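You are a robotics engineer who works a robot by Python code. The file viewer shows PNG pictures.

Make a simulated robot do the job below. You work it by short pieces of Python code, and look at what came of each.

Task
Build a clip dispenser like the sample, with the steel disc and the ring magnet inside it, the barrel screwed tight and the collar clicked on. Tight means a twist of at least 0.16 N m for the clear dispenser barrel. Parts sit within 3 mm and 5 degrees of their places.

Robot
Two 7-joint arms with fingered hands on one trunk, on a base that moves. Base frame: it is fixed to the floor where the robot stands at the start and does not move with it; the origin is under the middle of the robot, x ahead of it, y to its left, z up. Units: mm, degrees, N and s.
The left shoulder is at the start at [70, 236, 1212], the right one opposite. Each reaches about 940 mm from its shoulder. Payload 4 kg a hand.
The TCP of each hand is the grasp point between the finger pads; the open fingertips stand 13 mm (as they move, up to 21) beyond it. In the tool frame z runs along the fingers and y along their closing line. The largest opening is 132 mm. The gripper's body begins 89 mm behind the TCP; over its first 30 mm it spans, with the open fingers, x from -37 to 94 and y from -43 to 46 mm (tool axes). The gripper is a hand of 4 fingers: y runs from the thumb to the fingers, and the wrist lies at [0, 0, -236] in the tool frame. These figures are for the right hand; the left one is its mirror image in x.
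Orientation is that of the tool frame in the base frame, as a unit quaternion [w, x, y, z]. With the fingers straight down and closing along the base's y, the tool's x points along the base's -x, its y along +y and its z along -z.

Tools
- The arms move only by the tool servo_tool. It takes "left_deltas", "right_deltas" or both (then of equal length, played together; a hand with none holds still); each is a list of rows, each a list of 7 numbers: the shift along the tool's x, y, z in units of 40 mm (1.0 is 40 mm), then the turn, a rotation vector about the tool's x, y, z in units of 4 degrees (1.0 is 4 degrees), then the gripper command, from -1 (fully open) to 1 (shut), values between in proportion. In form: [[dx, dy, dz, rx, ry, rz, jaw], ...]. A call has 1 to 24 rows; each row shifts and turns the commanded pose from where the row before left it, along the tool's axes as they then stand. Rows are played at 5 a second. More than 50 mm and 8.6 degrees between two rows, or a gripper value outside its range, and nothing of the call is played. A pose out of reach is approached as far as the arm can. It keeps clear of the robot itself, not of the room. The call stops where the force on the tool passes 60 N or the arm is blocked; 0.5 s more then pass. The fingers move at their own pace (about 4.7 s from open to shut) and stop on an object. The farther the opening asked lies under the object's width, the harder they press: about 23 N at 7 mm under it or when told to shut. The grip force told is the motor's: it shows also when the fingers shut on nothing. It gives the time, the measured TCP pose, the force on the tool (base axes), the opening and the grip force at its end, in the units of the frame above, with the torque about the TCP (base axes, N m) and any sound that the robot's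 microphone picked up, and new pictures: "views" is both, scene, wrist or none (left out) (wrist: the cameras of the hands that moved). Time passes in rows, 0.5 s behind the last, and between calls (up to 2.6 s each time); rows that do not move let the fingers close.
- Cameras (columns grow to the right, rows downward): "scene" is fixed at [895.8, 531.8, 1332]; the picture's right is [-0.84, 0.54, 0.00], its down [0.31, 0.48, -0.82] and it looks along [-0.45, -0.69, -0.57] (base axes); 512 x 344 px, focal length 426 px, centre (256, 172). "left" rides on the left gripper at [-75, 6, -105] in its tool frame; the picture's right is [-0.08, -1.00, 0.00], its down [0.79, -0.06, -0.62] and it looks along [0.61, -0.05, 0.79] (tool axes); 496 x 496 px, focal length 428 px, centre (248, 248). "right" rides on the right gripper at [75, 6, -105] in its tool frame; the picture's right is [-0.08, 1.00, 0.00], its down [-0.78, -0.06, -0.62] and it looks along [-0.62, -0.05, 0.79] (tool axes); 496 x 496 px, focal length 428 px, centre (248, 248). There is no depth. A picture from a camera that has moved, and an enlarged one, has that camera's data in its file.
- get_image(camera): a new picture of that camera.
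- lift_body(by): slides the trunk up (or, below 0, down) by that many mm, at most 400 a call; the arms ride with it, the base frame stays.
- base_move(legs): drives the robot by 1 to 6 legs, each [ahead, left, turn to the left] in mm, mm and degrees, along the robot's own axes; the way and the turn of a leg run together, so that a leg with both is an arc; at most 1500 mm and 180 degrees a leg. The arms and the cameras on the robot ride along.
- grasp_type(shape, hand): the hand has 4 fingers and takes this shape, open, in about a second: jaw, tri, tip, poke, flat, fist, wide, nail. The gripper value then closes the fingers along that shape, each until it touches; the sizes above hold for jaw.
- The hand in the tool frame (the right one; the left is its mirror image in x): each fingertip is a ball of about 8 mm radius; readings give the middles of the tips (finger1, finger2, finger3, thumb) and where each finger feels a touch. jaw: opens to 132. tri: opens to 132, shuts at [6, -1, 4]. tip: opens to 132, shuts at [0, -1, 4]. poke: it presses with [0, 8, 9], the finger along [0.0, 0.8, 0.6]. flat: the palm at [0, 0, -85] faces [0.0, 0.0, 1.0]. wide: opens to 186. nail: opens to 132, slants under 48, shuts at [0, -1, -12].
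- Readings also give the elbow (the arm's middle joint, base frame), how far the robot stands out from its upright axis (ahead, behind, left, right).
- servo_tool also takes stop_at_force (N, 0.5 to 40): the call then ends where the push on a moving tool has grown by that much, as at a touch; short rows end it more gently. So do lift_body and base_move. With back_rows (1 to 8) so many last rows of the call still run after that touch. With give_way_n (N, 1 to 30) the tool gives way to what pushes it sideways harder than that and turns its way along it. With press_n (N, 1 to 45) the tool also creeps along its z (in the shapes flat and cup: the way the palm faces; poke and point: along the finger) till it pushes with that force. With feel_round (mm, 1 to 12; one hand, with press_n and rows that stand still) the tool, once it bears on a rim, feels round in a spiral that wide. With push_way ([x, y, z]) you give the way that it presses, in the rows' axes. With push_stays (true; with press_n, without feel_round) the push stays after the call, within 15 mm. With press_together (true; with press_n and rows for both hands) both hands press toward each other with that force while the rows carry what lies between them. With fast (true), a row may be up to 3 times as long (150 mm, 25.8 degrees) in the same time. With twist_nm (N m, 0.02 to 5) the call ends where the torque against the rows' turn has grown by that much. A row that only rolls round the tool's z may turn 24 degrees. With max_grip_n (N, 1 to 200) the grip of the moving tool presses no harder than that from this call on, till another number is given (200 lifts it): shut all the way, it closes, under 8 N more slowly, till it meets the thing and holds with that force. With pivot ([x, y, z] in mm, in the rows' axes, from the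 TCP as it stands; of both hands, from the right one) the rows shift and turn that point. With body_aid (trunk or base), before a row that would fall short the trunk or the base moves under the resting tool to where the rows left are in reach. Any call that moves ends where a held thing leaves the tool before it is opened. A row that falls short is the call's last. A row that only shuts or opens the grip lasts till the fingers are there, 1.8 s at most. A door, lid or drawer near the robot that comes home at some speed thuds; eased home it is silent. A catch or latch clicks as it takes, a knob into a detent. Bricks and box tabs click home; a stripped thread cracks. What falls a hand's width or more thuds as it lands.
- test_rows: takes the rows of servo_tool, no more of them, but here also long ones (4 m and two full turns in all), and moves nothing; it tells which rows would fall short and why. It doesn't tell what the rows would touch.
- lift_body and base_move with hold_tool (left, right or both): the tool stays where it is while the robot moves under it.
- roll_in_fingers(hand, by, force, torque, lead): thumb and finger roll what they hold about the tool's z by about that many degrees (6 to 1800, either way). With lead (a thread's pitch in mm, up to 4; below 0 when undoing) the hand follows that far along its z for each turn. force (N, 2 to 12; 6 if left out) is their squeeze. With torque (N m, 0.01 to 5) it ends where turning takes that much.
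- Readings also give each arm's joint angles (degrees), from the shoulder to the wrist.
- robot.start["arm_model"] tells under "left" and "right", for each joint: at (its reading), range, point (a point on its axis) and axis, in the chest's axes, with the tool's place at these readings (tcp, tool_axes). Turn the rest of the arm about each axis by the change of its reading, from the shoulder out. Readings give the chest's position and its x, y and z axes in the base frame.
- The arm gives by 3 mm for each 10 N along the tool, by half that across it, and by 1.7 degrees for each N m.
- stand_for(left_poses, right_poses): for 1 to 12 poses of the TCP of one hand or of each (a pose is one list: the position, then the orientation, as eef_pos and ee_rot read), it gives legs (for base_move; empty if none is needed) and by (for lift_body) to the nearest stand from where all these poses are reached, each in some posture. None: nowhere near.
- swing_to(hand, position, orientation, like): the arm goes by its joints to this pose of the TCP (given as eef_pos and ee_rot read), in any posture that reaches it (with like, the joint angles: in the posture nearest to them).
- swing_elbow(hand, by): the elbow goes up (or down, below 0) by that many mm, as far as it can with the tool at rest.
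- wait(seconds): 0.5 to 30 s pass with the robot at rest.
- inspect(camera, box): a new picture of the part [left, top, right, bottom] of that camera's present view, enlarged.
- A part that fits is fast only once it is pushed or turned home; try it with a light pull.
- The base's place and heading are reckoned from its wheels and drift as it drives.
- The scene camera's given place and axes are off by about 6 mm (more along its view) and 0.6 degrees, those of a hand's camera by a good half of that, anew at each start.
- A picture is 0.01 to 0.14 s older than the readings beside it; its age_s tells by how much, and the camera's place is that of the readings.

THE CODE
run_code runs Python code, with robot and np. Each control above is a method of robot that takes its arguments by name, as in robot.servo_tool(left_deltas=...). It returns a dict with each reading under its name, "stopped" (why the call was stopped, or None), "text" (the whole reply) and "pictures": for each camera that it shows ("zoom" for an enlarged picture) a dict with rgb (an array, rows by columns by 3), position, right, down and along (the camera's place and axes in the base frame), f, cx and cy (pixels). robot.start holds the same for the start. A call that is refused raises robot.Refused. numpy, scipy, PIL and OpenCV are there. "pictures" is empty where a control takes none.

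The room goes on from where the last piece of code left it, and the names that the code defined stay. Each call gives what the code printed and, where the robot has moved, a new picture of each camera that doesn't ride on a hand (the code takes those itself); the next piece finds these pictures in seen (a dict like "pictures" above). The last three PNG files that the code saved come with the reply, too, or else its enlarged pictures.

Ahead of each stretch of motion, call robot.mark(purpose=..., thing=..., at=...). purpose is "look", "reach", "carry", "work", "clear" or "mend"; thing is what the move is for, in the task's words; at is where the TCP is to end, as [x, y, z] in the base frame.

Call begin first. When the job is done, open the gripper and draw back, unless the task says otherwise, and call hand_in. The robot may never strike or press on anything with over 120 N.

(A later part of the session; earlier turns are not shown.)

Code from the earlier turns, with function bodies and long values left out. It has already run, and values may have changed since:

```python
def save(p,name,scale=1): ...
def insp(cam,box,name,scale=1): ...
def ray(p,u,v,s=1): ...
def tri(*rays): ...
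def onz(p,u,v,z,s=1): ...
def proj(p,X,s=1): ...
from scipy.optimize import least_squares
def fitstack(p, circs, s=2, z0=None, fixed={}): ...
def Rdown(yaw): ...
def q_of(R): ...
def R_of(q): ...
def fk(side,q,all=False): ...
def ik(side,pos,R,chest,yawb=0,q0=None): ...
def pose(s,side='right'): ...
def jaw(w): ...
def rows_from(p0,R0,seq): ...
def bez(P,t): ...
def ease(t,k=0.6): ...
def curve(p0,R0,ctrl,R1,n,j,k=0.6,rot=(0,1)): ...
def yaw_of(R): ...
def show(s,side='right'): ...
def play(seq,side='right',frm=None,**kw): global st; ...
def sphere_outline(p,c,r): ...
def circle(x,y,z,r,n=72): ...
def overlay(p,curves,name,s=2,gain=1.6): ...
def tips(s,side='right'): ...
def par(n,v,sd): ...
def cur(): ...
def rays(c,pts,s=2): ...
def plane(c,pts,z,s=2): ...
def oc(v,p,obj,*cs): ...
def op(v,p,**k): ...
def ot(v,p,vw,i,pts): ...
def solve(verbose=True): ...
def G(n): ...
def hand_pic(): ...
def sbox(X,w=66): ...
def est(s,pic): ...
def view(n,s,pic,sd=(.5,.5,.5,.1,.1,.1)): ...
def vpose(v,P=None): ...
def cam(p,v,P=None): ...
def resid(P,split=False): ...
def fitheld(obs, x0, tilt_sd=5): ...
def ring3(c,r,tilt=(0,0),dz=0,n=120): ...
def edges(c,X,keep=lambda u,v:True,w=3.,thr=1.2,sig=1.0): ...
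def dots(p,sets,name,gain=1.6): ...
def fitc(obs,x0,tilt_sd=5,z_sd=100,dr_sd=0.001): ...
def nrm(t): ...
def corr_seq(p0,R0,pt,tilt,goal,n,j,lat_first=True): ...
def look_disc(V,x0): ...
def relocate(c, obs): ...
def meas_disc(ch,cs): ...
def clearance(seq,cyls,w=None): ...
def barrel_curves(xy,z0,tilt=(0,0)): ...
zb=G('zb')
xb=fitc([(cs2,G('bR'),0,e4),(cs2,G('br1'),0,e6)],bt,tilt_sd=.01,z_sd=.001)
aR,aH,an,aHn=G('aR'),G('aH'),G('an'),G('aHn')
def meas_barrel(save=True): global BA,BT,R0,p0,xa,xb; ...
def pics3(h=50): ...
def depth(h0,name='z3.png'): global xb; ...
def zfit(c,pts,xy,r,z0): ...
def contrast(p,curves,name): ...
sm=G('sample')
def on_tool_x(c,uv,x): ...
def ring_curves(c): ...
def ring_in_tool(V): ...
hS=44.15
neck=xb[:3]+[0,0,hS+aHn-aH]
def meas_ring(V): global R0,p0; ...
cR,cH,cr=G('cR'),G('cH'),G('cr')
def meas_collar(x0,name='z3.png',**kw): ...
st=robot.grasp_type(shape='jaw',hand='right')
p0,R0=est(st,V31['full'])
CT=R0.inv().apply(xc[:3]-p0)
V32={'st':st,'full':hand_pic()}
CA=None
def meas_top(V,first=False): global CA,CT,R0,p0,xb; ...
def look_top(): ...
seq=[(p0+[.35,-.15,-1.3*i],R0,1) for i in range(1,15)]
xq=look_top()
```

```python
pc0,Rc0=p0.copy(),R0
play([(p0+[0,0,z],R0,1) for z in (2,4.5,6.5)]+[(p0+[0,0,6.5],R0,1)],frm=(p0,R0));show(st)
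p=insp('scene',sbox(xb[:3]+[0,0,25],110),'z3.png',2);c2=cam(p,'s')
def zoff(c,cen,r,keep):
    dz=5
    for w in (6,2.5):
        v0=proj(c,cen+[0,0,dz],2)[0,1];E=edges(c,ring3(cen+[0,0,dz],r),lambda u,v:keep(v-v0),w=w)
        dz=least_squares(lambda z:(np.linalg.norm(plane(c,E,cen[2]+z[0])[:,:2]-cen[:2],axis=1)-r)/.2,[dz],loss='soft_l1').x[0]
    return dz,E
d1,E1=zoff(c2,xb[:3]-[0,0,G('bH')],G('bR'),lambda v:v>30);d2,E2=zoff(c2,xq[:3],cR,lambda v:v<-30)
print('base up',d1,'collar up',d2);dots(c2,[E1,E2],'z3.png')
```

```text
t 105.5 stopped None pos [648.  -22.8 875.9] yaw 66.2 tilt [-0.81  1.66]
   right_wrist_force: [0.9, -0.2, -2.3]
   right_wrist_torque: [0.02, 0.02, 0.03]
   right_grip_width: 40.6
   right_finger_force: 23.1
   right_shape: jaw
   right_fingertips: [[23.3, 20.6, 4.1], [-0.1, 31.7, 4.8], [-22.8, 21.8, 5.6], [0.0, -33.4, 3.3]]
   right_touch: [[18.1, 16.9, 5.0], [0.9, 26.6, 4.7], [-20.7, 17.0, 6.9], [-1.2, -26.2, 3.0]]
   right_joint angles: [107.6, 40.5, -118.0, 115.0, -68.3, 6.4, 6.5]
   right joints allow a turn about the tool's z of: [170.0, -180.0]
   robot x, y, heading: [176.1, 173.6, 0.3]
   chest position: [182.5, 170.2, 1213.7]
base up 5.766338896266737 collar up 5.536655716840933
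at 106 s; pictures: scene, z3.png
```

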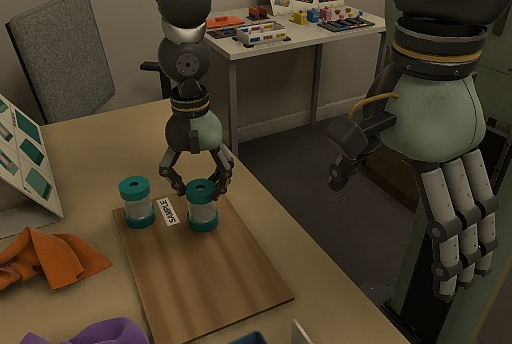

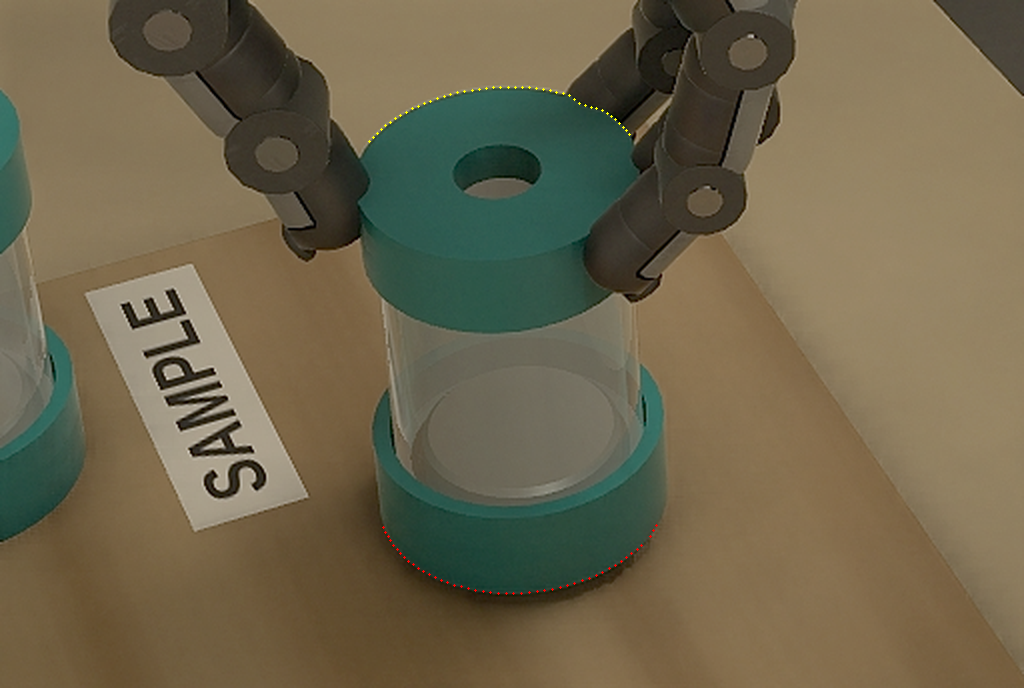

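```python
p0,R0=est(st,hand_pic())
robot.mark(purpose='carry',thing='clip dispenser',at=[float(p0[0]),float(p0[1]),870])
play([(p0-[0,0,z],R0,1) for z in (2,4,5.2,6.2,7)],frm=(p0,R0),stop_at_force=4);show(st)
assert st['right_wrist_force'][2]>-1.2
p0,R0=est(st,hand_pic());end=p0+[-45,-20,130]
robot.mark(purpose='clear',thing='clip dispenser',at=[float(v) for v in end])
st=robot.servo_tool(right_deltas=[[0,0,0,0,0,0,jaw(72)]]);print(st['right_fingertips'])
assert st['right_grip_width']>66
play(curve(p0,R0,[p0+[0,0,80],end],R0,8,-1),frm=(p0,R0));show(st)
p=insp('scene',[100,160,240,254],'z1.png',2);cs=cam(p,'s')
for nm,c0 in (('build',xb[:2]),('sample',sm)):
    x=np.r_[c0,zb+G('bH')]
    for w in (5,2):
        vc=proj(cs,x[:3],2)[0,1];v3=proj(cs,x[:3]-[0,0,20],2)[0,1]
        x=fitc([(cs,G('bR'),0,edges(cs,ring3(x[:3],G('bR')),lambda u,v:v>vc-20,w=w)),(cs,G('bR'),-G('bH'),edges(cs,ring3(x[:3],G('bR'),dz=-G('bH')),lambda u,v:v>v3+20,w=w))],x,tilt_sd=.01,z_sd=.001)
    top=np.r_[x[:2],zb+82.2];E=edges(cs,ring3(top,cR),w=2.5)
    print(nm,x[:2],'was',c0,'height %.2f'%zfit(cs,E,x[:2],cR,zb+82))
overlay(p,[],'z1.png');overlay(hand_pic(),[],'r.png')
```

```text
t 107.2 stopped stopped in row 5 (right hand): the force on the tool changed by as much as was asked; the commanded pose now lies on the row's line, as far along as the tool got pos [648.  -21.7 870.6] yaw 66.2 tilt [-0.81  1.66]
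   right_wrist_force: [-0.4, -0.5, 0.3]
   right_wrist_torque: [0.02, 0.01, 0.0]
   right_grip_width: 40.6
   right_finger_force: 22.8
   right_shape: jaw
   right_fingertips: [[23.3, 20.6, 4.1], [-1.2, 31.3, 4.4], [-22.8, 21.8, 5.6], [0.0, -33.4, 3.3]]
   right_touch: [[19.6, 15.9, 4.7], [1.6, 25.7, 4.6], [-20.2, 17.1, 4.8], [-1.0, -27.5, 2.6]]
   right_joint angles: [107.0, 40.4, -118.1, 114.7, -68.0, 6.0, 6.2]
   right joints allow a turn about the tool's z of: [170.0, -180.0]
   robot x, y, heading: [176.1, 173.6, 0.3]
   chest position: [182.1, 170.1, 1213.7]
   stopped in row 5 (right hand): the force on the tool changed by as much as was asked; the commanded pose now lies on the row's line, as far along as the tool got
[[23.8, 43.9, 4.9], [0.4, 43.6, 6.2], [-23.3, 44.1, 4.4], [0.0, -47.1, 2.9]]
t 110.8 stopped None pos [604.7 -43.5 998.3] yaw 66.1 tilt [-0.62  1.79]
   right_wrist_force: [-0.6, 0.7, -0.1]
   right_wrist_torque: [0.01, 0.01, 0.0]
   right_grip_width: 131.4
   right_finger_force: 0.1
   right_shape: jaw
   right_fingertips: [[23.0, 74.1, 4.4], [0.4, 73.9, 4.7], [-23.0, 74.3, 5.2], [-0.2, -74.5, 3.1]]
   right_joint angles: [129.2, 46.8, -118.6, 127.5, -73.6, 22.1, 11.6]
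   right joints allow a turn about the tool's z of: [160.0, -180.0]
   robot x, y, heading: [176.1, 173.6, 0.3]
   chest position: [181.4, 170.9, 1214.5]
fit [649.39 -23.36 808.66   0.    -0.    -0.  ] median res 0.03 121
fit [649.39 -23.36 808.66   0.    -0.    -0.  ] median res 0.03 123
build [649.39 -23.36] was [650.87 -22.12] height 82.21
fit [ 744.45 -100.95  808.66    0.     -0.     -0.  ] median res 0.07 104
fit [ 744.46 -100.98  808.66    0.     -0.     -0.  ] median res 0.05 121
sample [ 744.46 -100.98] was [ 744.3  -101.08] height 82.22
at 111 s; pictures: scene, z1.png, r.png
```

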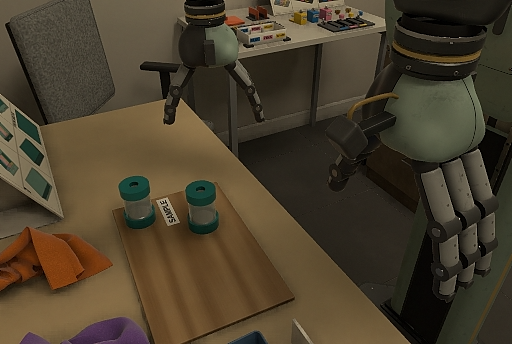

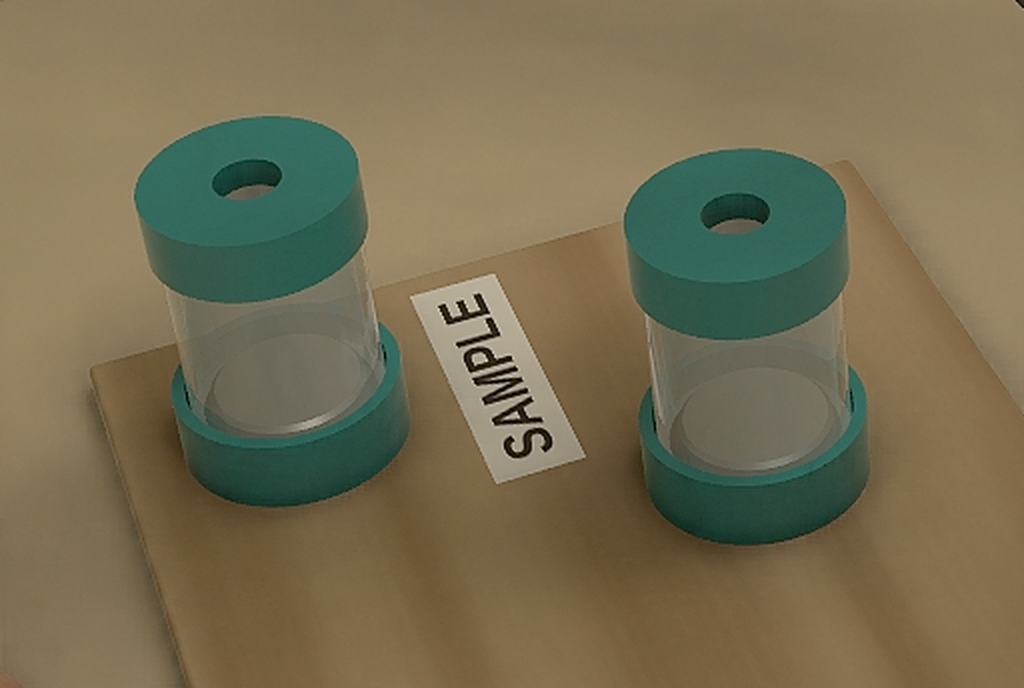

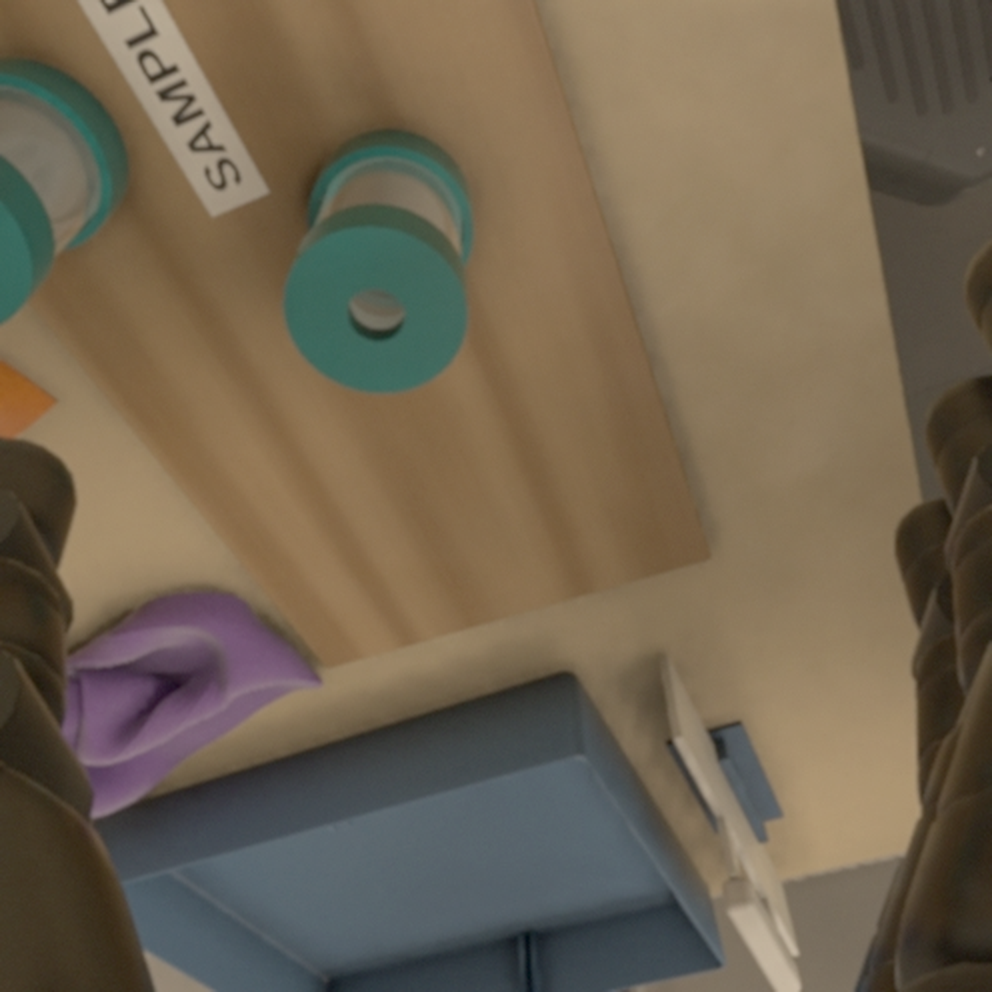

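Request:
hand_in()

```text
Handed in.
```

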